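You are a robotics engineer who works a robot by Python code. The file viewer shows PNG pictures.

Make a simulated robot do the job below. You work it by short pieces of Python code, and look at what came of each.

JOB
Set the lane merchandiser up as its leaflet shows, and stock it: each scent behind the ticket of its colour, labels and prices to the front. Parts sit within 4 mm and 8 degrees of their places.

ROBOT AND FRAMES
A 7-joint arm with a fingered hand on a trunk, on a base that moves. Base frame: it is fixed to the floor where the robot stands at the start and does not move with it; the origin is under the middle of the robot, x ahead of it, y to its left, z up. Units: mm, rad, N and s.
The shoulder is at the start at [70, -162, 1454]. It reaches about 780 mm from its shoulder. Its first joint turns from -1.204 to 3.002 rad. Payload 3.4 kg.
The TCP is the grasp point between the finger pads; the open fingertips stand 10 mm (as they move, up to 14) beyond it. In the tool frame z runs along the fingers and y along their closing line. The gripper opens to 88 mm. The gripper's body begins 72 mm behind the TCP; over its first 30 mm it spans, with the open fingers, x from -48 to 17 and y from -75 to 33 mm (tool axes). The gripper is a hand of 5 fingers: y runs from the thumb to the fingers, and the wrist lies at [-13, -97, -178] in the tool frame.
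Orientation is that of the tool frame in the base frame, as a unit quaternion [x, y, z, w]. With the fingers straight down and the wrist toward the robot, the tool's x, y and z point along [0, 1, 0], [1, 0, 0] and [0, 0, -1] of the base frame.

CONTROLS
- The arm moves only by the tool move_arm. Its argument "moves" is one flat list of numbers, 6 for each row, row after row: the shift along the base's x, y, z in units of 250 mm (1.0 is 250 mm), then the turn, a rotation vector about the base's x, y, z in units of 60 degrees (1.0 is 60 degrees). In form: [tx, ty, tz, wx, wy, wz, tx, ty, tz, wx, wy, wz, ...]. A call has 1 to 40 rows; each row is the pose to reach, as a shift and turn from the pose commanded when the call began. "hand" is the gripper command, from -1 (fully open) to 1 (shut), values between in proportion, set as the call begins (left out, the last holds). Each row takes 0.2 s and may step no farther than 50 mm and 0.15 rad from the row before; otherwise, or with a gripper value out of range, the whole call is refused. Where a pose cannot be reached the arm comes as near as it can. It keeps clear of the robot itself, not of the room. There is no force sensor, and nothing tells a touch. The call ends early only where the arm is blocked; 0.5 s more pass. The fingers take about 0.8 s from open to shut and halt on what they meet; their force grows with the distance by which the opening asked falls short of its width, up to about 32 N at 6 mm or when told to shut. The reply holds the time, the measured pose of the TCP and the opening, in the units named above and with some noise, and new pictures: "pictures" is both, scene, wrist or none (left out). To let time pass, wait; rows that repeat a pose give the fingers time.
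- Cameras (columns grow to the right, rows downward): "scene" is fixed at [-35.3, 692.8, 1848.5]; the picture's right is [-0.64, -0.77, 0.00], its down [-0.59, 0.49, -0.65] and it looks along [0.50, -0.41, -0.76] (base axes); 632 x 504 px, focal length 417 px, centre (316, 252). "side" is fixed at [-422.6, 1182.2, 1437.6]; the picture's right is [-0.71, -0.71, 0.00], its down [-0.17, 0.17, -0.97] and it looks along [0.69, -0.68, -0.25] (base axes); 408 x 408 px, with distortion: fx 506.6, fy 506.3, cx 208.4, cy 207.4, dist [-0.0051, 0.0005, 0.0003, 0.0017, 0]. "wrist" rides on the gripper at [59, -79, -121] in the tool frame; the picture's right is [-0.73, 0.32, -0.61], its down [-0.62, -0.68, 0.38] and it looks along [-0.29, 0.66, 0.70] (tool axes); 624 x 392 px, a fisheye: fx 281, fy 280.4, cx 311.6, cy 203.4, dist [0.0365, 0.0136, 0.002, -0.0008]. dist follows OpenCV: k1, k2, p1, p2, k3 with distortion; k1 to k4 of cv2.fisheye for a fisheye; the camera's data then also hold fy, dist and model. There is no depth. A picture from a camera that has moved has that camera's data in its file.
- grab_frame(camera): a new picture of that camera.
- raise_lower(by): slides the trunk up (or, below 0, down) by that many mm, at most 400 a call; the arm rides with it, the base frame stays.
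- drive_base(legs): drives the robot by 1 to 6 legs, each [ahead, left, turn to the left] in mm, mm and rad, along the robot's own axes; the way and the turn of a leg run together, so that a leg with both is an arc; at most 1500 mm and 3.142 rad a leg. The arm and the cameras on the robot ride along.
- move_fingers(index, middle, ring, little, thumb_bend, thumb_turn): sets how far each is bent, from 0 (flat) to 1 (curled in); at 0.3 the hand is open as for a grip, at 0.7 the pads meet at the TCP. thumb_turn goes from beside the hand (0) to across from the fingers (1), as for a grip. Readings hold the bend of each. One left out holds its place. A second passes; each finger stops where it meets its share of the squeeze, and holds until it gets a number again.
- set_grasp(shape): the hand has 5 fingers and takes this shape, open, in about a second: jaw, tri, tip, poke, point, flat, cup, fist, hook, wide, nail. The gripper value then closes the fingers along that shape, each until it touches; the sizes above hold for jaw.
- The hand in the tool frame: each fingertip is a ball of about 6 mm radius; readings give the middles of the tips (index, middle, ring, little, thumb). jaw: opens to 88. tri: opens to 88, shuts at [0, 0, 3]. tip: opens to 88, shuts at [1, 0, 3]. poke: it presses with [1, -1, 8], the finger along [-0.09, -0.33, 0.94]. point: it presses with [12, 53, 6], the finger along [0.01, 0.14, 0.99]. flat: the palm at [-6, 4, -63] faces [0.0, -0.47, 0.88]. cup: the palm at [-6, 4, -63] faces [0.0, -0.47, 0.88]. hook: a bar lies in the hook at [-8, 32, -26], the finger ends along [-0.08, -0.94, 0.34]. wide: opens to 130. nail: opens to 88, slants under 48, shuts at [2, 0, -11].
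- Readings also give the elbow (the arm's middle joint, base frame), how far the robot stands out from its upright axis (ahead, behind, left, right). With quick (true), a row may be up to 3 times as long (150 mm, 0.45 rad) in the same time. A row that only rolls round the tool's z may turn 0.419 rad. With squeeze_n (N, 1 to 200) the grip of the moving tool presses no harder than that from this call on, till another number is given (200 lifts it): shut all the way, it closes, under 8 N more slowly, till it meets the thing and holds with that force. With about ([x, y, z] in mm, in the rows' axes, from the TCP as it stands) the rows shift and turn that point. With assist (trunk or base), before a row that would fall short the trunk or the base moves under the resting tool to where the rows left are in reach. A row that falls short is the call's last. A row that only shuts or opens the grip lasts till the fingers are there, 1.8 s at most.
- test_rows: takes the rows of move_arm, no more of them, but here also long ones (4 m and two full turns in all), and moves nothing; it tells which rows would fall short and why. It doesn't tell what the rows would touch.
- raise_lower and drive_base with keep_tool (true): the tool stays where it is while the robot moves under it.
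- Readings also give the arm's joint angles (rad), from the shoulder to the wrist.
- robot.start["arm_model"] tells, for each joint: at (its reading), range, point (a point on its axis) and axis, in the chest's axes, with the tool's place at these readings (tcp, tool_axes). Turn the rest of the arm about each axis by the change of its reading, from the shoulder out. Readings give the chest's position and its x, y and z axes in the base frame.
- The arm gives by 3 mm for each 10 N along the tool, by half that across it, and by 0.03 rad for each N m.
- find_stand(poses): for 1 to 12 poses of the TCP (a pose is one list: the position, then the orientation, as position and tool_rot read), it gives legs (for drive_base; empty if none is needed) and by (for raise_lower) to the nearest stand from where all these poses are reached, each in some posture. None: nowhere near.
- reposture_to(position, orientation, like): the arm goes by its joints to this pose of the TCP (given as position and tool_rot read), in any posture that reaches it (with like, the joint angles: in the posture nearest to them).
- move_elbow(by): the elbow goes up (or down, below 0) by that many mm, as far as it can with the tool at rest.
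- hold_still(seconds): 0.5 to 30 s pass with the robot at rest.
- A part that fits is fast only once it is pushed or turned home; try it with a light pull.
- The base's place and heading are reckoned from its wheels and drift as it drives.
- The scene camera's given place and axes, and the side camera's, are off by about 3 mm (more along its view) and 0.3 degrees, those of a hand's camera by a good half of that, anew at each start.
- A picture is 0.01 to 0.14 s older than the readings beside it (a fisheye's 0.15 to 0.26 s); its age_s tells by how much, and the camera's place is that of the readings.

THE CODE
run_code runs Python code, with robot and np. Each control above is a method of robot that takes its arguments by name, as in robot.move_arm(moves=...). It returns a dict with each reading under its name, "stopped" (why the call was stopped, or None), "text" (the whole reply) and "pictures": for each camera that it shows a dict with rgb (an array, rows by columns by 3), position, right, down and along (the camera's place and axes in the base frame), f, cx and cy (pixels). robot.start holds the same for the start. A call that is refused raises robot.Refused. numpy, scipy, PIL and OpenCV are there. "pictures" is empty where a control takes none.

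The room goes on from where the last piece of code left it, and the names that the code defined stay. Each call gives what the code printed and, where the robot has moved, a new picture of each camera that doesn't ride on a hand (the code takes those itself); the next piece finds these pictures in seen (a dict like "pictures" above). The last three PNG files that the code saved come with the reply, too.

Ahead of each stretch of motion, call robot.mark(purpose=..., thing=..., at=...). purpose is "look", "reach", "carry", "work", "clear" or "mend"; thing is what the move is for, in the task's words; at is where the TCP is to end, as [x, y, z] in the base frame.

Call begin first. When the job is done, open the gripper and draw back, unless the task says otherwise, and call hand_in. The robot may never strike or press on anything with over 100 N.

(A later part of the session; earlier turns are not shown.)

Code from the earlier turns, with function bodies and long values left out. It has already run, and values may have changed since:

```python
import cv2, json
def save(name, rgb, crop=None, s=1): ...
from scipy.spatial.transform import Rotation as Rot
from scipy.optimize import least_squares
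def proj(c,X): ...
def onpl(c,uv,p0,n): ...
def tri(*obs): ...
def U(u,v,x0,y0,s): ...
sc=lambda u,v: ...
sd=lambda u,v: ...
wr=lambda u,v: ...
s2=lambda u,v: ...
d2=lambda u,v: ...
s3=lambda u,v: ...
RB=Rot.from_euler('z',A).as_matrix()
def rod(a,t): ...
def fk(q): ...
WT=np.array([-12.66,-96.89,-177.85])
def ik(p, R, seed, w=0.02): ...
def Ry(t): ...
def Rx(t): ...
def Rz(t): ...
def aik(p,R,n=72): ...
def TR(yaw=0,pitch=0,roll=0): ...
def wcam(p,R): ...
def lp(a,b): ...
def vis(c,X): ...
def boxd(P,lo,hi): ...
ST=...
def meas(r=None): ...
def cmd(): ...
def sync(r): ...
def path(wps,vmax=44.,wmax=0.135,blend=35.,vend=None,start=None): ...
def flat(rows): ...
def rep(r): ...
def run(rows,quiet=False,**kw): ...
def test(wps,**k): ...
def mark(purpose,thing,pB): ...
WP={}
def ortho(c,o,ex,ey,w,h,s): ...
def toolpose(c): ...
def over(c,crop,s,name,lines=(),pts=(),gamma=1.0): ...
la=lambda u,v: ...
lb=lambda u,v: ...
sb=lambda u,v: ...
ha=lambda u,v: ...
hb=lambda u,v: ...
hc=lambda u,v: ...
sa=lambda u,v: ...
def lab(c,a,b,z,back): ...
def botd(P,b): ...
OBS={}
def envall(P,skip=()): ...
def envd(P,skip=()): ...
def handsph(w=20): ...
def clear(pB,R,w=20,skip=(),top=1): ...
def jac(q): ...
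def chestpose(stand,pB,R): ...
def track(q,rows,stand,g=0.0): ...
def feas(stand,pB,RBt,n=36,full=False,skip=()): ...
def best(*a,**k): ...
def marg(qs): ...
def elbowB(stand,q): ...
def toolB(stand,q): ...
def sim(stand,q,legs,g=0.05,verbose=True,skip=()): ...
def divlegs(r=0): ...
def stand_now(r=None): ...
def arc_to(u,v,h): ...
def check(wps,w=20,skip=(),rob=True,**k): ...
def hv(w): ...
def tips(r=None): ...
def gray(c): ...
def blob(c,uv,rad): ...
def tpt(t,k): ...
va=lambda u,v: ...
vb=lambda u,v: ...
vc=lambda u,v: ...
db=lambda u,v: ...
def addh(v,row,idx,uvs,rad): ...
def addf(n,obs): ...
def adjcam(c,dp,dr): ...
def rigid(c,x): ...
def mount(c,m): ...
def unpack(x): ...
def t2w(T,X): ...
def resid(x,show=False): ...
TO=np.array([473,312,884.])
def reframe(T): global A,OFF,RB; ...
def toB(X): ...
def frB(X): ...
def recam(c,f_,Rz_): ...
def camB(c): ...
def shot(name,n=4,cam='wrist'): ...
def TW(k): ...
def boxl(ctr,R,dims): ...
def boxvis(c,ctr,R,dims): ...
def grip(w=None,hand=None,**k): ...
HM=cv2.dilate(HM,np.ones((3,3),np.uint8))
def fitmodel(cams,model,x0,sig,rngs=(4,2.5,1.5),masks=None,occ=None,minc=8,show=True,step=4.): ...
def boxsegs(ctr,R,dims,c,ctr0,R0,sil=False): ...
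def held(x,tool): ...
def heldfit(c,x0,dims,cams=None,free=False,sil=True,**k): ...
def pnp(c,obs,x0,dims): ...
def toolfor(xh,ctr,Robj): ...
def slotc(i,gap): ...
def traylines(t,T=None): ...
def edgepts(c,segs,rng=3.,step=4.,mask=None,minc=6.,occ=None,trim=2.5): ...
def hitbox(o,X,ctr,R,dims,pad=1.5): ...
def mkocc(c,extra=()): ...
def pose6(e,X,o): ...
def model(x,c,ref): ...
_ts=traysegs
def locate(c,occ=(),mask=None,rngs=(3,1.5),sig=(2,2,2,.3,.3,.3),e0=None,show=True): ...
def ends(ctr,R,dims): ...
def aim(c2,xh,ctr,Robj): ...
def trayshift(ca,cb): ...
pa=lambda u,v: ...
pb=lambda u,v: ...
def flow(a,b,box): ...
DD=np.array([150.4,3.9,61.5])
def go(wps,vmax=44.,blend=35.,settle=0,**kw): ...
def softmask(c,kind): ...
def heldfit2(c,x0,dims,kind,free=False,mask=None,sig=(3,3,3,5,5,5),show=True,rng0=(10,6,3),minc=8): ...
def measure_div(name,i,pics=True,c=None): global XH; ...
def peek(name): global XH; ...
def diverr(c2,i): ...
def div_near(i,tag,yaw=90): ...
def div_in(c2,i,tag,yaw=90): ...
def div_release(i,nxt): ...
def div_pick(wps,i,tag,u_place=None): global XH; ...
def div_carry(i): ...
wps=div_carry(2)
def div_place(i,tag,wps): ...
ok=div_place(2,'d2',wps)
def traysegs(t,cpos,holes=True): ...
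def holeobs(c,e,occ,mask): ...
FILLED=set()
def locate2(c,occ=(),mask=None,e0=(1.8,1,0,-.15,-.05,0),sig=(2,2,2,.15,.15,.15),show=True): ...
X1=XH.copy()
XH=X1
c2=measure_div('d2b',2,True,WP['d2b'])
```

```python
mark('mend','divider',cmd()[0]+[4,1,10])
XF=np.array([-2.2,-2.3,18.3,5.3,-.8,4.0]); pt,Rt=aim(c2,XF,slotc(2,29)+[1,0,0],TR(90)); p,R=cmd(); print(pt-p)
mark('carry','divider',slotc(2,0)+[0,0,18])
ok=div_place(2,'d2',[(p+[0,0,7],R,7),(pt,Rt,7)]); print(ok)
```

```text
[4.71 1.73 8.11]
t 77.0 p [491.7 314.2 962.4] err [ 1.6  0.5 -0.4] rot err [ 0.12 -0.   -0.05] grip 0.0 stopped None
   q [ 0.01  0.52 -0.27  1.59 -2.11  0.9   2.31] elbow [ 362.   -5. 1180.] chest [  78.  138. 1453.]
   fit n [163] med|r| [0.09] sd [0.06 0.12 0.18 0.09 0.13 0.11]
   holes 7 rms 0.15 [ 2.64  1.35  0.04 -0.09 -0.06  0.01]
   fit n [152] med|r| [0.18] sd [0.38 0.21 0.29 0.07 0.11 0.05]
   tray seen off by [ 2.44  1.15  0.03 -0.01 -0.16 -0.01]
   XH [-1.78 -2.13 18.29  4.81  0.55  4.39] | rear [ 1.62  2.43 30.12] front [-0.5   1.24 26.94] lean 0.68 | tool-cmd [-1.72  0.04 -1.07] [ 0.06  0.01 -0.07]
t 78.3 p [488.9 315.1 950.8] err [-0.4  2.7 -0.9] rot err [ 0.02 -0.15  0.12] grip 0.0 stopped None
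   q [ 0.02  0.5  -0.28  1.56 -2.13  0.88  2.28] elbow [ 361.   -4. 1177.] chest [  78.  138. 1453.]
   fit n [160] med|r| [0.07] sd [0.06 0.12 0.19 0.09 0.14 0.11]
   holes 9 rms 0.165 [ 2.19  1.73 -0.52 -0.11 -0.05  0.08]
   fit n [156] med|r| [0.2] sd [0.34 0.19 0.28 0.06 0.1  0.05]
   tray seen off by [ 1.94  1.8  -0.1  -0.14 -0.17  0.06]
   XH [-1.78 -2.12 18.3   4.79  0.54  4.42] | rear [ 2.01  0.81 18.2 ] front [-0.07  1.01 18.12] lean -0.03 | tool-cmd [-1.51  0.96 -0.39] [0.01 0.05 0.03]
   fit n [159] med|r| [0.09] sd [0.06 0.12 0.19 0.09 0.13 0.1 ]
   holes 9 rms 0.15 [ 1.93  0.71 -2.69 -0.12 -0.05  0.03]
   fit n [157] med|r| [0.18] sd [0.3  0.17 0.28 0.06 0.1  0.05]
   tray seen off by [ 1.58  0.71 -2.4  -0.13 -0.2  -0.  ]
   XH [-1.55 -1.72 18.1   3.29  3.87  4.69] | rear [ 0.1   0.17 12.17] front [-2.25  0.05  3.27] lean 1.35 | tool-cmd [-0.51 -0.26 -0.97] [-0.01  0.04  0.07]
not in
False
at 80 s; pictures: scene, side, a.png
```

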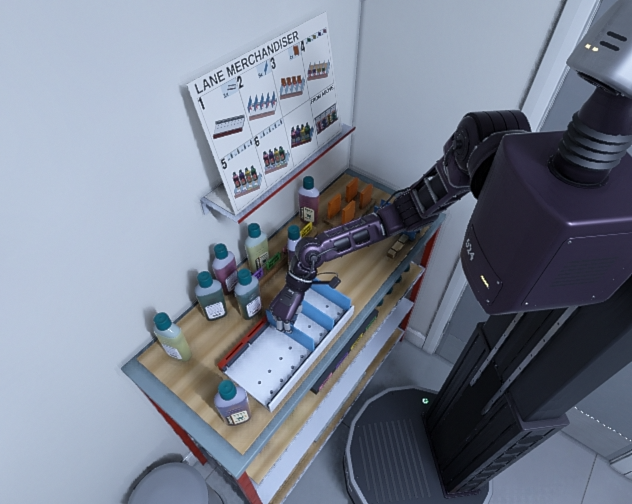

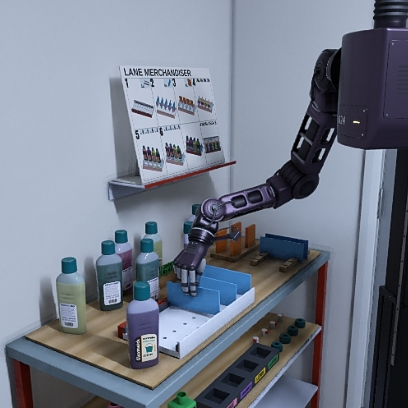

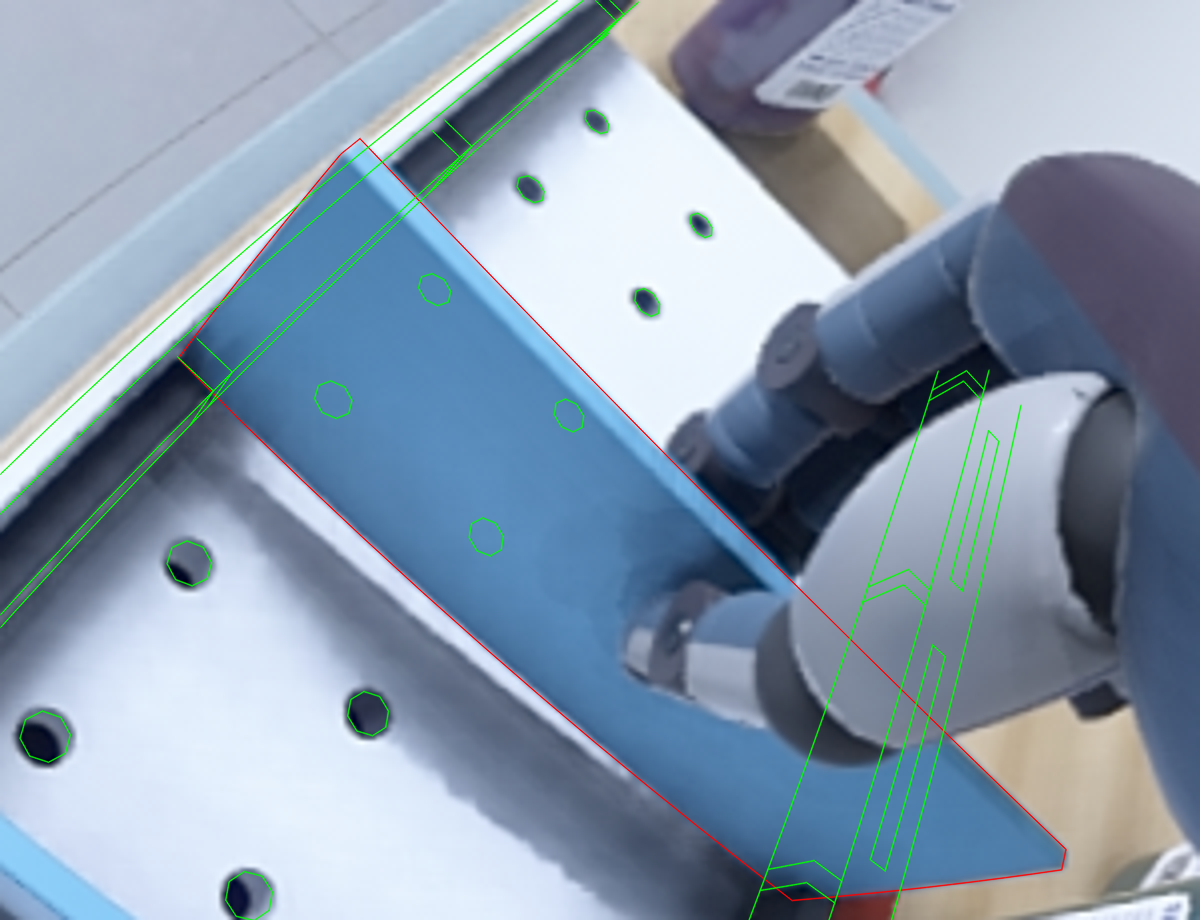

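```python
mark('mend','divider',cmd()[0]+[0,1.6,0])
p,R=cmd(); R2=Rot.from_euler('z',-.25,degrees=True).as_matrix()@R
run([(p+[0,.8,3],R2),(p+[0,1.6,4],R2),(p+[0,1.6,2],R2),(p+[0,1.6,0],R2),(p+[0,1.6,0],R2),(p+[0,1.6,0],R2)],quiet=True)
c2=measure_div('d2d',2)
```

```text
fit n [157] med|r| [0.09] sd [0.07 0.11 0.18 0.09 0.14 0.11]
   holes 9 rms 0.165 [ 1.8   1.38 -1.25 -0.1  -0.05  0.03]
   fit n [152] med|r| [0.17] sd [0.32 0.19 0.27 0.06 0.1  0.04]
   tray seen off by [ 1.51  1.49 -0.8  -0.15 -0.18 -0.  ]
   XH [-1.71 -1.99 18.46  4.61  0.84  4.73] | rear [0.96 0.73 6.8 ] front [-1.12  0.19  5.95] lean 0.09 | tool-cmd [-1.34 -0.6  -1.87] [-0.06  0.05  0.37]
at 81 s; pictures: scene, side, a.png
```

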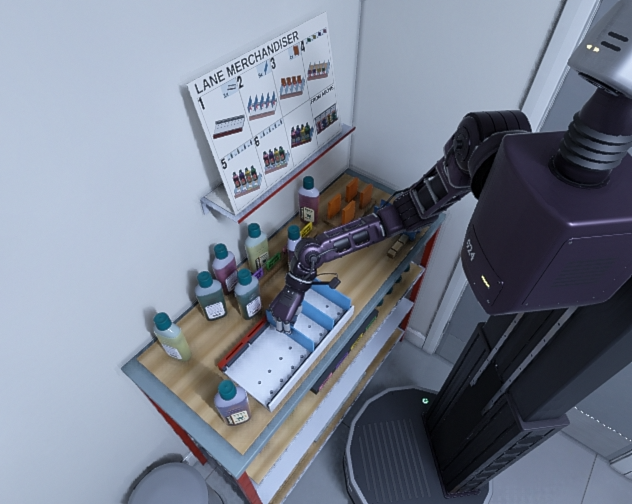

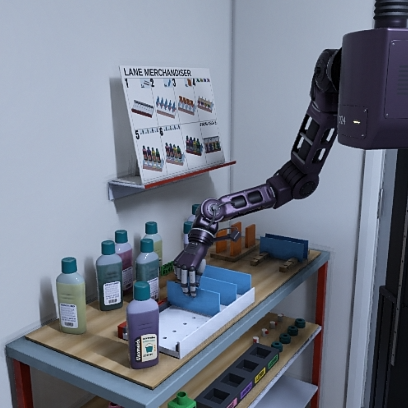

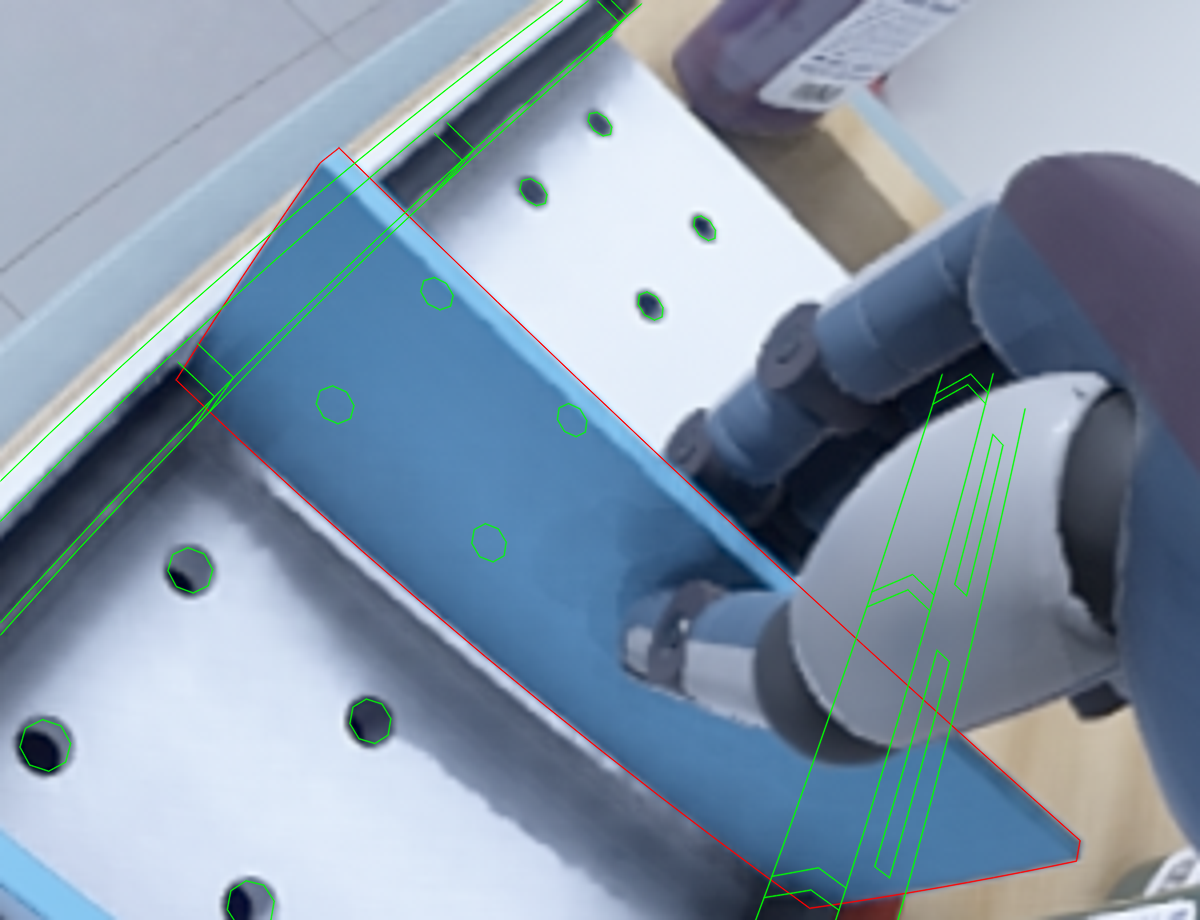

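```python
p,R=cmd(); p=p-[0,0,6.4]; mark('work','divider',p)
run([(p+[0,0,d],R) for d in (3,0,-2.5)],quiet=True)
p,R=div_release(2,None)
def div_in(c2,i,tag,yaw=90):
    pt,Rt=aim(c2,XH,slotc(i,16.5)+[0,.55,0],TR(yaw-.15))
    p,R=cmd(); pt[1]=p[1]+.75*(pt[1]-p[1])
    run([(pt-[0,0,d],Rt) for d in (0,2,5,8.5,8.5,8.5)],quiet=True)
    x0=XH.copy(); c2=measure_div(tag+'c',i,True); r_,f_=diverr(c2,i)
    return c2,max(r_[2],f_[2])<11. and np.abs(XH-x0)[3:].max()<1.8,(r_[2]+f_[2])/2
OBS['div']=((406,-233,865),(557,-187,932))
wps=[(p+[0,0,48],R,30),([490,100,982],TR(90)),([484,-150,968],TR(90)),([484,-188.5,958],TR(90)),([484,-188.5,922],None,20)]
check(wps,w=22,skip=('div','d2'),blend=15)
```

```text
tips [[8.2, 17.3, 3.2], [-7.6, 17.3, 3.7], [-20.3, -5.7, -47.7], [-30.6, -7.2, -51.8], [-0.2, -18.5, 2.8]] bend [0.6, 0.59, 0.95, 0.97, 0.6, 1.0] w 21.8
rows 17 marg 0.11 j 6 q2min 0.51 qend [-0.55  0.84  0.3   0.52 -1.04  1.3   0.72] hand (26.3, 'd1') arm 100
   every row is in reach
at 83 s; pictures: scene, side
```

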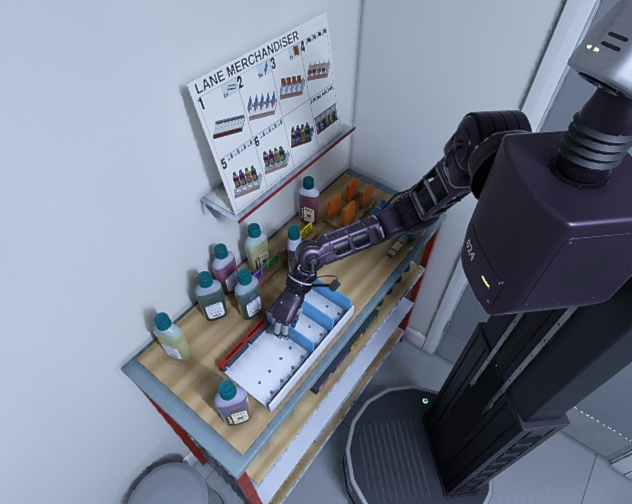

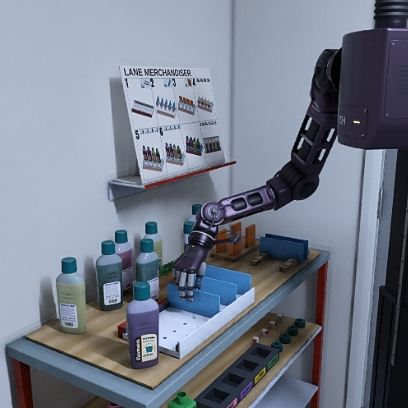

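```python
div_pick(wps,3,'c4')
wps=div_carry(3); check(wps,w=4,blend=20)
```

```text
t 87.8 p [ 483.7 -186.2  922.5] err [-0.3  2.3  0.5] rot err [0.  0.  0.2] grip 21.8 stopped None
   q [-0.6   0.83  0.33  0.59 -1.05  1.28  0.75] elbow [ 339. -157. 1271.] chest [  79.  138. 1453.]
   tips [[6.5, 5.0, 3.5], [-8.1, 4.9, 3.6], [-21.0, -5.8, -50.2], [-29.8, -6.1, -55.3], [0.1, -6.7, 1.8]] bend [0.7, 0.7, 0.98, 0.99, 0.69, 1.0] w 0.4
t 90.8 p [ 486.3 -185.3  982.5] err [2.3 3.2 0.5] rot err [0.  0.  0.2] grip 0.3 stopped None
   q [-0.96  0.86  0.52  1.01 -0.96  1.19  0.95] elbow [ 308. -200. 1322.] chest [  79.  137. 1453.]
   tips [[6.5, 5.0, 3.5], [-6.1, 4.9, 2.9], [-20.5, -4.4, -55.5], [-31.3, -4.0, -60.1], [0.1, -6.7, 1.8]] bend [0.7, 0.7, 1.0, 1.0, 0.69, 1.0] w 0.3
   fit n [165] med|r| [0.08] sd [0.05 0.09 0.16 0.07 0.11 0.08]
[-1.86 -1.43 18.38  3.79  0.87  1.55]
rows 17 marg -0.0 j 1 q2min 0.52 qend [ 0.28  0.52 -0.62  1.49 -2.27  0.79  2.67] hand (47.6, 'div') arm 114
   every row is in reach
at 91 s; pictures: scene, side, a.png
```

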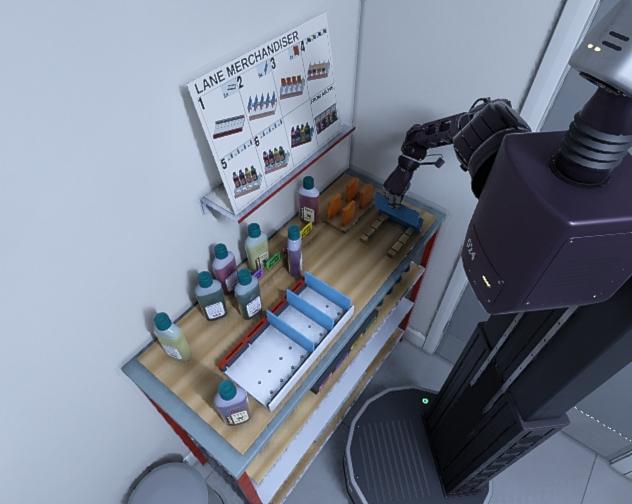

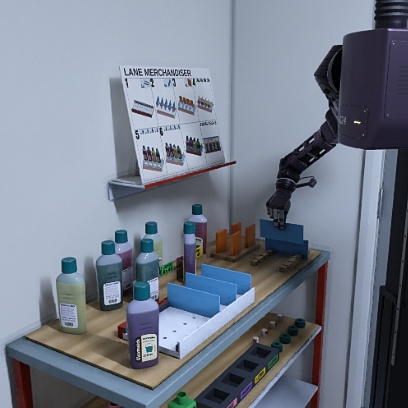

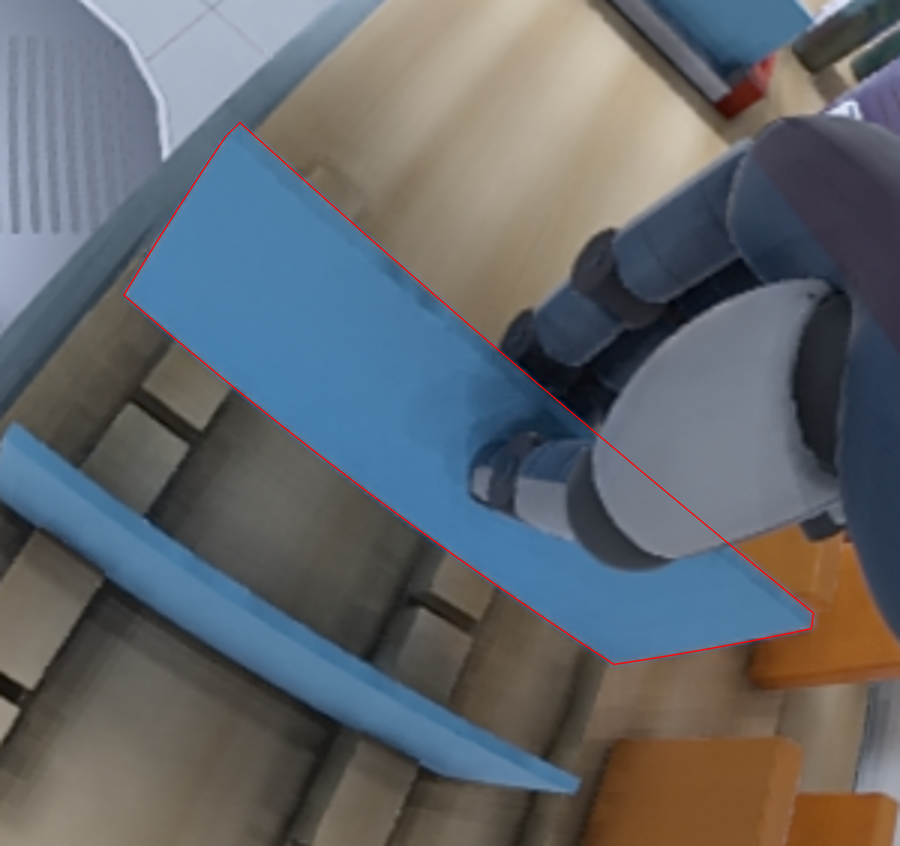

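```python
def div_near(i,tag,yaw=90):
    c2=measure_div(tag+'a',i,False)
    pt,Rt=aim(c2,XH,slotc(i,17.5)+[1.5,.2,0],TR(yaw))
    go([(pt+[1,0,11],Rt,7),(pt,Rt,6)],blend=2,settle=2,quiet=True)
    return measure_div(tag+'b',i)
def div_in(c2,i,tag,yaw=90):
    pt,Rt=aim(c2,XH,slotc(i,16.5)+[-.4,.55,0],TR(yaw-.15))
    p,R=cmd(); pt[1]=p[1]+.75*(pt[1]-p[1])
    run([(pt-[0,0,d],Rt) for d in (0,2,5,8.5,8.5,8.5)],quiet=True)
    x0=XH.copy(); c2=measure_div(tag+'c',i,True); r_,f_=diverr(c2,i)
    return c2,max(r_[2],f_[2])<11. and np.abs(XH-x0)[3:].max()<1.8,(r_[2]+f_[2])/2
ok=div_place(3,'d3',wps); print(ok)
```

```text
t 95.4 p [490.7 390.9 966.2] err [ 1.4  0.6 -1.5] rot err [-0.09 -0.19  0.26] grip 0.0 stopped None
   q [ 0.19  0.35 -0.35  1.48 -2.34  0.94  2.46] elbow [ 366.   64. 1173.] chest [  78.  140. 1454.]
   fit n [156] med|r| [0.1] sd [0.05 0.12 0.2  0.09 0.13 0.1 ]
   holes 5 rms 0.165 [ 1.7  -1.08 -0.61 -0.17 -0.05  0.02]
   fit n [111] med|r| [0.14] sd [0.38 0.39 0.32 0.12 0.11 0.06]
   tray seen off by [ 1.4  -1.11  0.25 -0.2  -0.18  0.11]
   XH [-1.68 -1.14 19.85  3.58  2.41  3.3 ] | rear [ 1.89  2.43 34.46] front [-0.3  -1.31 30.1 ] lean 0.21 | tool-cmd [-0.74  0.07 -0.78] [-0.01  0.06  0.27]
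   fit n [161] med|r| [0.08] sd [0.05 0.11 0.17 0.08 0.12 0.09]
   holes 5 rms 0.18 [ 2.3   1.15 -1.54 -0.15 -0.06  0.  ]
   fit n [118] med|r| [0.14] sd [0.28 0.29 0.29 0.09 0.09 0.07]
   tray seen off by [ 2.4   1.2  -0.81 -0.18 -0.08  0.  ]
   XH [-1.68 -1.12 19.85  3.58  2.35  3.39] | rear [ 0.92 -0.5  17.19] front [-1.16 -1.08 17.17] lean -0.02 | tool-cmd [-2.33 -0.92 -1.1 ] [-0.04  0.12  0.14]
   fit n [154] med|r| [0.07] sd [0.07 0.13 0.2  0.09 0.15 0.11]
   holes 5 rms 0.165 [ 3.26  1.82 -0.56 -0.13 -0.07 -0.  ]
   fit n [111] med|r| [0.13] sd [0.31 0.28 0.31 0.09 0.09 0.09]
   tray seen off by [ 3.61  1.48  0.65 -0.12 -0.03  0.09]
   XH [-1.66 -1.2  19.87  3.96  2.44  3.31] | rear [0.13 0.91 8.24] front [-1.95  0.22  8.23] lean -0.36 | tool-cmd [-2.84 -0.3  -0.85] [-0.02  0.05 -0.05]
t 98.9 p [488.2 392.5 933.3] err [-0.   1.3  0.4] rot err [ 0.17 -0.08  0.11] grip 1.4 stopped None
   q [ 0.2   0.32 -0.37  1.34 -2.32  0.84  2.34] elbow [ 359.   72. 1171.] chest [  78.  140. 1454.]
True
at 99 s; pictures: scene, side, a.png
```

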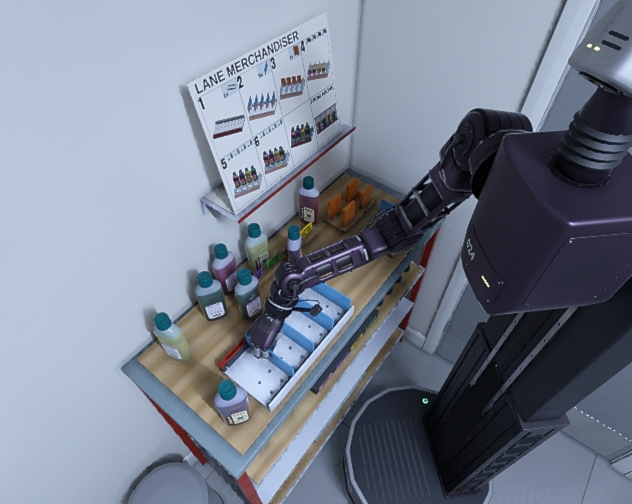

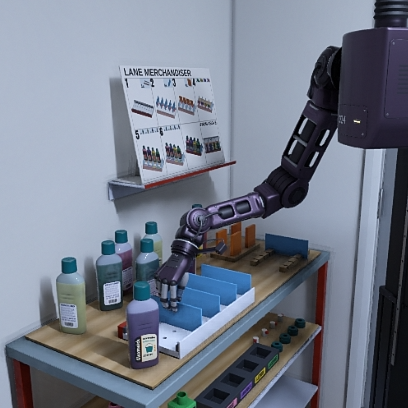

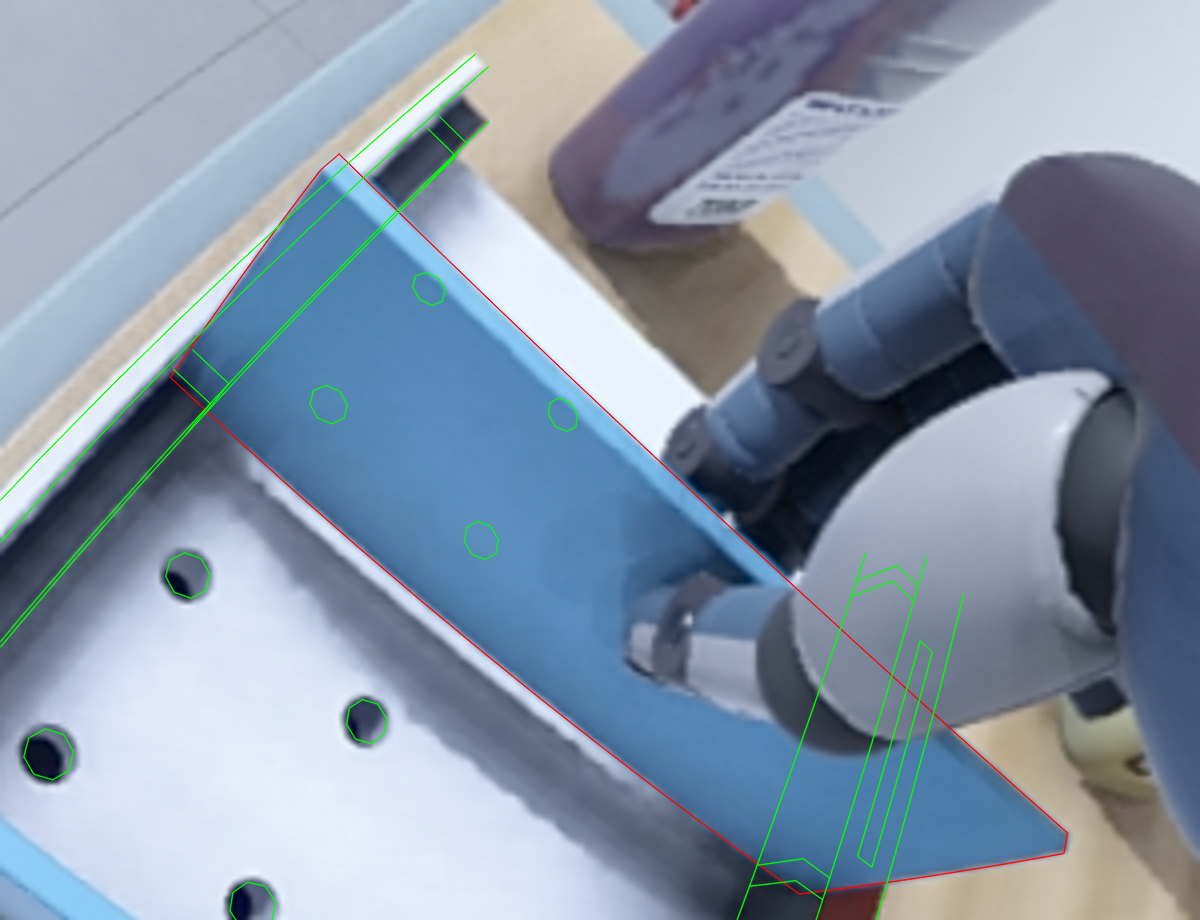

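```python
p,R=div_release(3,None)
OBS['div']=((406,-233,865),(557,-227,932))
st=stand_now()
def qnear(pB,R,like):
    pt,Rt=chestpose(st,pB,R); o=aik(pt,Rt,180); return min(o,key=lambda x:np.linalg.norm(x[1]-like))[1]
def jcheck(qa,qb,w=22,n=25,show=True):
    out=[]
    for t_ in np.linspace(0,1,n):
        q=qa+(qb-qa)*t_; p_,R_=toolB(st,q); out.append((clear(p_,R_,w),p_.round(),round(envd(np.linspace(elbowB(st,q),p_+R_@WT,5)).min())))
    if show:
        for o in out[::2]: print(o)
    return min(o[0] for o in out),min(o[2] for o in out)
qa=np.array(ST['last']['joint angles'])
for sp in ([490,390,1000],[480,200,1000],[480,60,1000]):
    q1=track(qa,path([(p+[0,0,50],R),(sp,TR(90))]),st,.05)[-1]
    qb=qnear([476,-230,985],TR(-90),np.array([-.3,.2,1.1,1.5,-.2,-1.25,1.3]))
    print(sp,q1,qb); print(jcheck(q1,qb,show=sp[1]==390))
```

```text
tips [[7.4, 17.4, 3.5], [-7.2, 16.8, 2.1], [-20.7, -5.0, -47.3], [-31.2, -6.9, -52.6], [0.5, -17.7, 2.7]] bend [0.6, 0.61, 0.96, 0.97, 0.59, 1.0] w 23.1
[490, 390, 1000] [ 0.22  0.39 -0.38  1.61 -2.41  1.09  2.65] [-0.24  0.08  1.29  1.7  -0.32 -1.41  1.11]
((46.6, 'd3'), array([ 490.,  390., 1000.]), 159)
((82.6, 'd3'), array([ 518.,  420., 1041.]), 140)
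((74.6, 'shelf'), array([ 563.,  426., 1089.]), 125)
((42.9, 'shelf'), array([ 620.,  404., 1134.]), 112)
((8.0, 'shelf'), array([ 678.,  351., 1169.]), 102)
((-14.8, 'leaflet'), array([ 728.,  271., 1187.]), 96)
((-19.3, 'shelf'), array([ 760.,  173., 1186.]), 94)
((-23.7, 'shelf'), array([ 765.,   66., 1167.]), 98)
((-17.6, 'shelf'), array([ 742.,  -35., 1133.]), 107)
((-4.2, 'shelf'), array([ 694., -121., 1091.]), 121)
((30.6, 'shelf'), array([ 627., -183., 1048.]), 141)
((63.3, 'shelf'), array([ 552., -219., 1011.]), 166)
((45.9, 'div'), array([ 476., -230.,  985.]), 197)
((-23.7, 'shelf'), 94)
[480, 200, 1000] [-0.35  0.79 -0.09  1.93 -2.08  0.87  2.5 ] [-0.24  0.08  1.29  1.7  -0.32 -1.41  1.11]
((-13.0, 'leaflet'), 115)
[480, 60, 1000] [-0.88  0.93  0.26  1.86 -1.55  0.67  1.97] [-0.24  0.08  1.29  1.7  -0.32 -1.41  1.11]
((-12.6, 'leaflet'), 134)
at 100 s; pictures: scene, side
```

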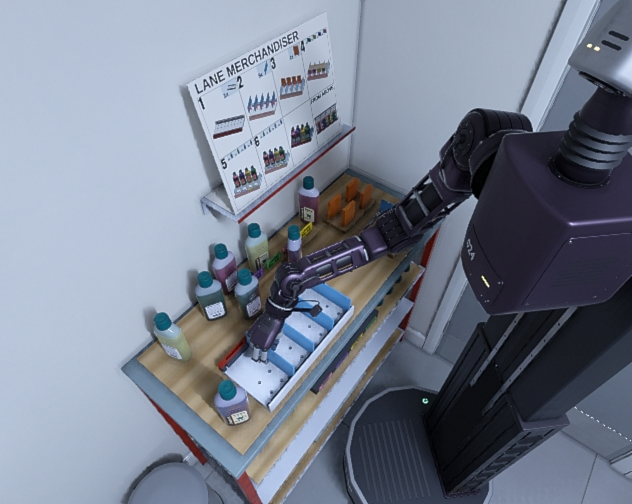

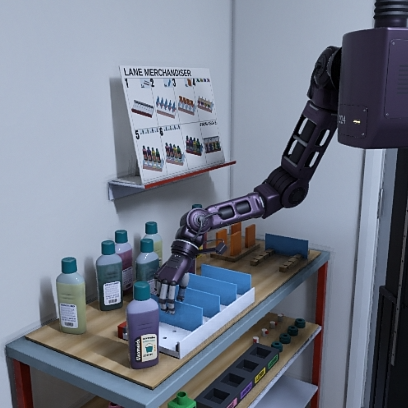

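```python
def tst(wps,**k):
    rows=path(wps,**k)
    if len(rows)>40: rows=[rows[i] for i in np.linspace(0,len(rows)-1,40).round().astype(int)]
    r=robot.test_rows(moves=flat(rows)); return r,rows
end=[([476,-229.8,968],TR(-90)),([476,-229.8,921],None,20)]
good=[]
for vm in (120,20,-80):
  for um in (470,520):
    for yaw in (60,20):
      for pit,rol in ((0,0),(15,0),(25,0),(15,-20),(0,-20),(15,20)):
        wps=[(p+[0,0,50],R,30),([490,260,1000],TR(85)),([um,vm,1000],TR(yaw,pit,rol)),([490,vm-90,1000],TR(-35,pit/2,0))]+end
        r,rows=tst(wps,blend=20); ok='every row' in r['text']
        if ok:
            cl=min(clear(a,b,22,('div','d3')) for a,b in rows); good.append((vm,um,yaw,pit,rol,len(rows),cl))
print([k for k in r.keys()]); print(len(good))
for g in good: print(g)
```

```text
['stopped', 'text', 'would fall short', 'fingertips at the last pose, as now bent (base frame)', 'pictures']
0
at 100 s; pictures: scene, side
```

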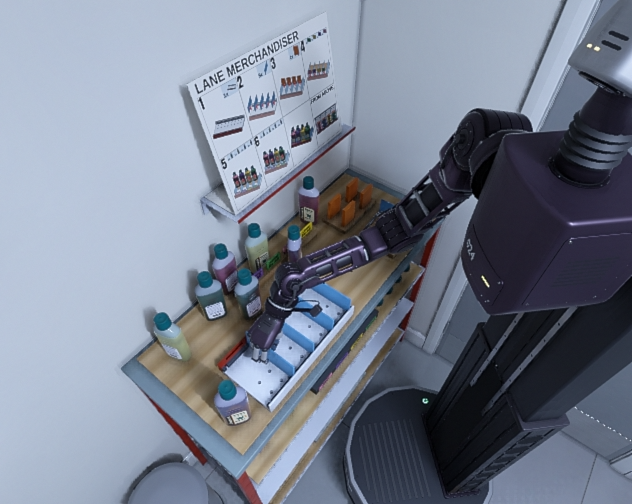

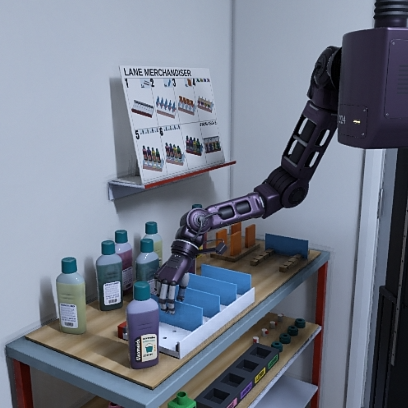

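```python
for pit in (0,25,40,55):
    wps=[(p+[0,0,50],R,30),([490,260,1000],TR(85)),([490,60,1030],TR(50,pit,0)),([490,-100,1030],TR(-20,pit,0))]+end
    r,rows=tst(wps,blend=20); print(pit,len(rows),r['text'].split('\n')[0][:230])
res=[]
for uA,vA,zA in ((470,150,1010),(440,60,1010),(470,0,1000),(440,-60,990),(400,150,1000)):
  for yA,pA in ((90,0),(70,10),(55,15)):
    qA=track(qa,path([(p+[0,0,50],R),([490,300,1000],TR(90)),([uA,vA,zA],TR(yA,pA))]),st,.1)[-1]
    for uB,vB,zB in ((440,0,1000),(440,-100,990),(470,-150,990),(400,-100,990)):
      for yB,pB in ((20,10),(-10,10),(-40,5)):
        pt,Rt=chestpose(st,[uB,vB,zB],TR(yB,pB)); o=[x for x in aik(pt,Rt,48) if x[1][5]<-.25 and x[1][1]>.15 and x[0]>.15]
        if not o: continue
        qB=min(o,key=lambda x:np.linalg.norm(x[1]-qA))[1]; cl=jcheck(qA,qB,n=9,show=False)
        res.append((cl[0],round(float(np.abs(qB-qA).max()),2),(uA,vA,zA,yA,pA),(uB,vB,zB,yB,pB),qA,qB))
res=[r for r in res if r[0][0]>45]; res.sort(key=lambda r:r[1])
for r in res[:8]: print(r)
```

```text
0 32 would fall short: row 16, 17, 18, 19, 20, 21, 22, 23, 24, 25, 26, 27, 28, 29 (row 16: the arm would meet the robot's body; short by 12.0 mm and 0.105 rad; another posture of the arm reaches the last pose; with assist the robot loo
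25 33 would fall short: row 30, 31, 32, 33 (row 30: joint 5, 6 at its end (1 is at the shoulder); short by 5.0 mm and 3.054 rad; another posture of the arm reaches the last pose; with assist the robot looks for a place from which the ro
40 35 would fall short: row 32, 33, 34, 35 (row 32: joint 5, 6 at its end (1 is at the shoulder); short by 4.0 mm and 3.089 rad; another posture of the arm reaches the last pose; with assist the robot looks for a place from which the ro
55 38 would fall short: row 34, 35, 36, 37, 38 (row 34: joint 5, 6 at its end (1 is at the shoulder); short by 5.0 mm and 3.054 rad; another posture of the arm reaches the last pose; with assist the robot looks for a place from which th
((93.4, 'd0'), 1.16, (440, 60, 1010, 55, 15), (440, 0, 1000, -10, 10), array([-1.09,  0.56,  0.31,  2.03, -1.68,  0.19,  2.21]), array([-0.99,  0.26,  0.21,  2.21, -0.52, -0.89,  1.38]))
((91.9, 'd0'), 1.28, (440, 60, 1010, 70, 10), (440, 0, 1000, -10, 10), array([-1.07,  0.69,  0.34,  2.  , -1.54,  0.39,  2.02]), array([-0.99,  0.26,  0.21,  2.21, -0.52, -0.89,  1.38]))
((74.3, 'd0'), 1.3, (440, 60, 1010, 55, 15), (440, 0, 1000, 20, 10), array([-1.09,  0.56,  0.31,  2.03, -1.68,  0.19,  2.21]), array([-0.97,  1.29, -0.56,  2.11, -0.91, -1.11,  2.35]))
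((59.0, 'd0'), 1.37, (440, 60, 1010, 55, 15), (440, -100, 990, 20, 10), array([-1.09,  0.56,  0.31,  2.03, -1.68,  0.19,  2.21]), array([-0.93,  1.4 , -0.88,  1.85, -1.13, -1.18,  2.82]))
((120.9, 'purpleB'), 1.37, (470, 0, 1000, 55, 15), (440, 0, 1000, -10, 10), array([-1.03,  0.48,  0.51,  1.82, -1.2 ,  0.48,  1.7 ]), array([-0.99,  0.26,  0.21,  2.21, -0.52, -0.89,  1.38]))
((93.4, 'd0'), 1.41, (440, 60, 1010, 55, 15), (440, -100, 990, -40, 5), array([-1.09,  0.56,  0.31,  2.03, -1.68,  0.19,  2.21]), array([-0.96,  0.19,  0.46,  2.11, -0.27, -1.09,  1.5 ]))
((70.3, 'div'), 1.42, (440, 60, 1010, 70, 10), (470, -150, 990, -40, 5), array([-1.07,  0.69,  0.34,  2.  , -1.54,  0.39,  2.02]), array([-0.96,  0.25,  0.6 ,  1.98, -0.11, -0.97,  1.4 ]))
((70.3, 'div'), 1.45, (470, 0, 1000, 55, 15), (470, -150, 990, -40, 5), array([-1.03,  0.48,  0.51,  1.82, -1.2 ,  0.48,  1.7 ]), array([-0.96,  0.25,  0.6 ,  1.98, -0.11, -0.97,  1.4 ]))
at 100 s; pictures: scene, side
```

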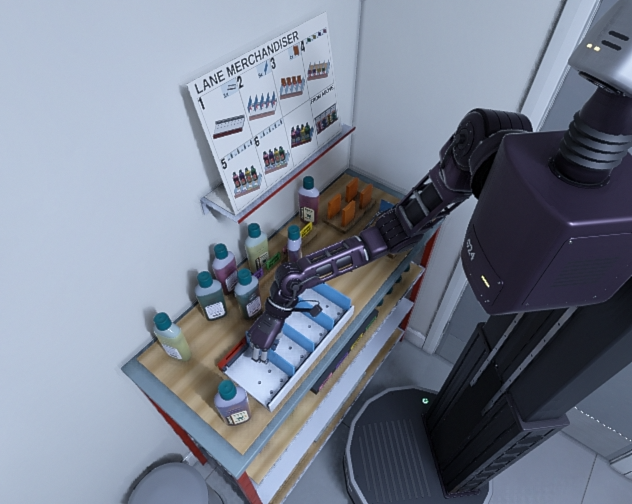

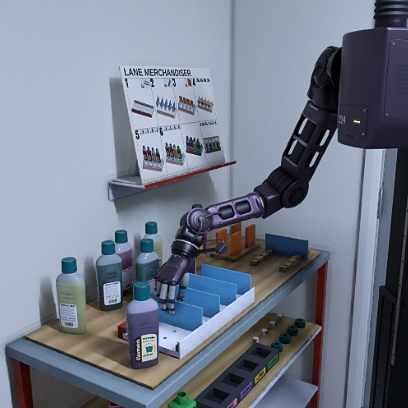

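```python
mark('reach','divider',[476,-229.8,921])
wps=[(p+[0,0,50],R,30),([485,280,1000],TR(88)),([455,50,1008],TR(70,10))]
r,rows=tst(wps,blend=20); print(r['text'].split('\n')[0],min(clear(a,b,22,('div','d3')) for a,b in rows))
assert 'every row' in r['text']
go(wps,blend=20)
qA=np.array(ST['last']['joint angles']); st=stand_now()
pB_,RB_=np.array([470,-130,995.]),TR(-35,6)
pt,Rt=chestpose(st,pB_,RB_); o=[x for x in aik(pt,Rt,120) if x[1][5]<-.25 and x[1][1]>.2 and x[0]>.2]
qB=min(o,key=lambda x:np.linalg.norm(x[1]-qA))[1]; print(qB); print(jcheck(qA,qB))
```

```text
every row is in reach (38.6, 'd2')
t 103.8 p [ 453.9   50.1 1005.7] err [-1.1  0.1 -2.3] rot err [ 0.3  -0.25  0.07] grip 23.1 stopped None
   q [-1.01  0.64  0.39  1.93 -1.48  0.5   1.94] elbow [ 238. -196. 1304.] chest [  78.  138. 1455.]
[-0.94  0.22  0.58  2.03 -0.15 -0.95  1.33]
((97.5, 'd0'), array([ 455.,   50., 1006.]), 186)
((102.4, 'd0'), array([ 478.,   57., 1020.]), 188)
((96.2, 'purpleB'), array([ 501.,   56., 1034.]), 191)
((88.2, 'purpleB'), array([ 522.,   48., 1046.]), 195)
((85.8, 'purpleB'), array([ 540.,   33., 1055.]), 199)
((94.1, 'purpleB'), array([ 553.,   13., 1060.]), 203)
((93.5, 'shelf'), array([ 561.,  -11., 1061.]), 207)
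((99.1, 'shelf'), array([ 562.,  -37., 1057.]), 212)
((100.3, 'push'), array([ 557.,  -63., 1050.]), 217)
((92.3, 'push'), array([ 544.,  -87., 1039.]), 222)
((89.4, 'push'), array([ 525., -107., 1025.]), 228)
((97.2, 'push'), array([ 500., -122., 1010.]), 233)
((87.8, 'div'), array([ 470., -130.,  995.]), 240)
((85.8, 'purpleB'), 186)
at 104 s; pictures: scene, side
```

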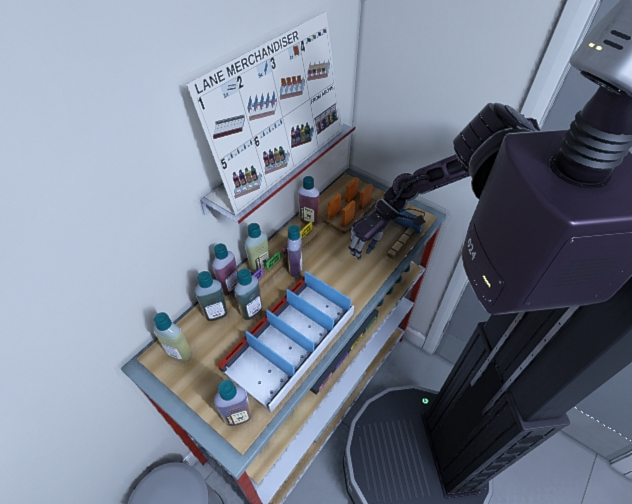

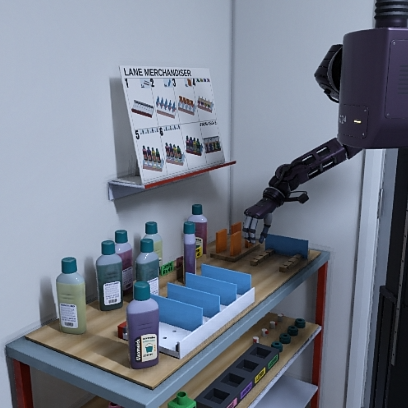

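```python
def repost(pB,R,like):
    r=robot.reposture_to(position=[float(x) for x in frB(pB)],orientation=[float(x) for x in Rot.from_matrix(RB@R).as_quat()],like=[float(x) for x in like])
    ST['last']=r; ST['p']=frB(pB); ST['R']=RB@R; rep(r); return r
p2_,R2_=np.array([476,-215,985.]),TR(-75,3)
pt,Rt=chestpose(st,p2_,R2_); o=[x for x in aik(pt,Rt,120) if x[1][5]<-.25 and x[1][1]>.15 and x[0]>.1]
if o:
    q2=min(o,key=lambda x:np.linalg.norm(x[1]-qA))[1]; cl=jcheck(qA,q2,show=False); print(q2,cl)
    if cl[0][0]>45: pB_,RB_,qB=p2_,R2_,q2
repost(pB_,RB_,qB)
c=shot('k1'); save('a.png',c['rgb'],s=2)
wps=[([476,-229.8,962],TR(-90)),([476,-229.8,921],None,20)]
check(wps,w=22,skip=('div',),blend=15)
```

```text
[-1.01  0.62  0.48  1.79  0.17 -1.31  2.08] ((44.6, 'div'), 186)
t 105.9 p [ 468.6 -129.5  995.4] err [-1.4  0.5  0.4] rot err [ 0.14 -0.1   0.28] grip 23.1 stopped None
   q [-0.96  0.24  0.56  2.03 -0.16 -0.95  1.36] elbow [ 138. -149. 1263.] chest [  77.  138. 1454.]
rows 11 marg 0.01 j 6 q2min 0.19 qend [-0.47  0.23  0.91  1.44 -0.15 -1.28  1.57] hand (46.5, 'bench') arm 199
   every row is in reach
at 106 s; pictures: scene, side, a.png
```

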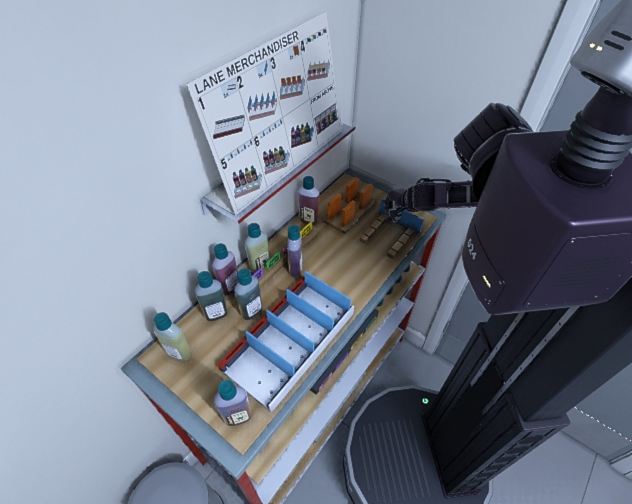

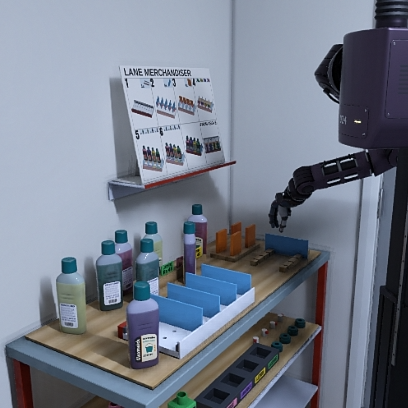

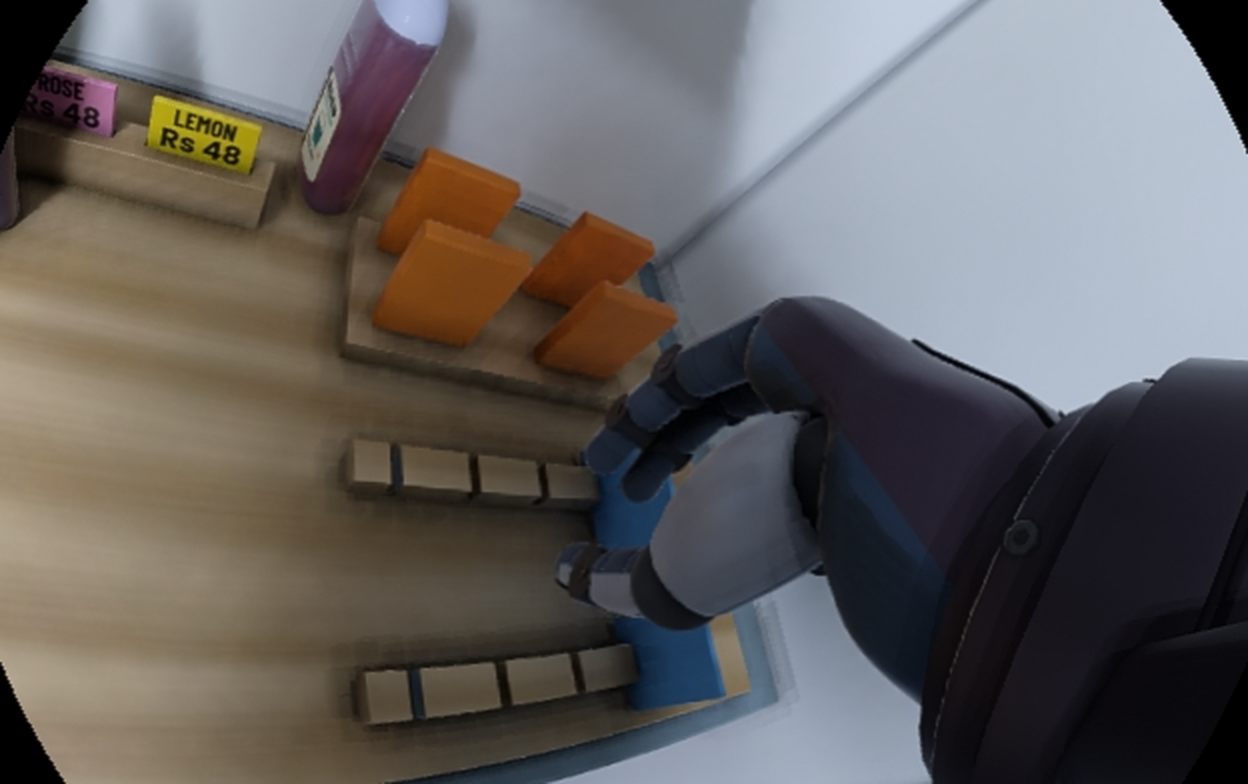

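```python
mark('reach','divider',wps[-1][0]); go(wps,blend=15)
grip(hand=1,squeeze_n=7)
mark('carry','divider',slotc(4,0)+[6,0,18])
p,R=cmd(); go([(p+[0,0,25],R,14),(p+[0,0,48],R)],blend=5); tips()
c=shot('c5'); XH=heldfit2(c,[6,-1,17,2,0,-3],DD,'blue'); print(XH); ctr,R=held(XH,c['tool'])
over(c,(130,110,430,392),3,'a.png',lines=[[a,b] for a,b in boxsegs(ctr,R,DD,c,ctr,R,True)],gamma=.7)
OBS.pop('div')
pt,Rt=toolfor(XH,slotc(4,33),TR(90)); pt=pt+[2,0,1]; print(pt,clear(pt,Rt,4,top=2),clear(pt-[0,0,35],Rt,22,top=3))
wps=[([495,-120,985],TR(-45,3)),([500,100,1015],TR(25,3)),([497,400,1016],TR(85)),(pt+[0,-4,22],Rt),(pt,Rt,20)]
check(wps,w=4,blend=20)
```

```text
t 108.6 p [ 474.3 -229.2  921.5] err [-1.7  0.6  0.5] rot err [0.01 0.11 0.2 ] grip 23.1 stopped None
   q [-0.53  0.27  0.83  1.45 -0.09 -1.29  1.66] elbow [ 220.  -89. 1193.] chest [  78.  138. 1455.]
   tips [[7.3, 6.0, 2.8], [-8.4, 5.6, 3.0], [-20.8, -4.7, -48.2], [-30.8, -6.9, -53.2], [-0.2, -6.8, 2.8]] bend [0.7, 0.7, 0.96, 0.97, 0.69, 1.0] w 1.5
t 111.4 p [ 476.  -232.3  969.4] err [-0.  -2.5  0.4] rot err [ 0.25  0.21 -0.14] grip 0.4 stopped None
   q [-0.32  0.12  1.19  1.64 -0.26 -1.4   1.24] elbow [ 220.  -30. 1164.] chest [  78.  138. 1453.]
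   tips [[6.5, 4.7, 3.6], [-6.7, 4.3, 2.8], [-21.5, -4.7, -53.7], [-31.2, -6.6, -59.7], [-0.2, -6.8, 2.8]] bend [0.7, 0.7, 1.0, 1.0, 0.69, 1.0] w 0.4
   fit n [165] med|r| [0.09] sd [0.06 0.09 0.15 0.07 0.12 0.09]
[ 6.88 -0.47 18.21  3.11 -0.9   0.29]
[497.98 468.   966.85] [(24.9, 'purpleA'), (62.6, 'd3')] [(21.8, 'purpleA'), (44.6, 'd3'), (57.4, 'bench')]
rows 28 marg 0.04 j 6 q2min -0.04 qend [ 0.5   0.32 -0.68  1.17  0.89 -0.79 -0.51] hand (24.9, 'purpleA') arm 146
   would fall short: row 27 (row 27: the arm would meet the robot's body; short by 13.0 mm and 4.555 rad; another posture of the arm reaches the last pose; with assist the robot looks for a place from which the rows are in reach)
at 111 s; pictures: scene, side, a.png
```

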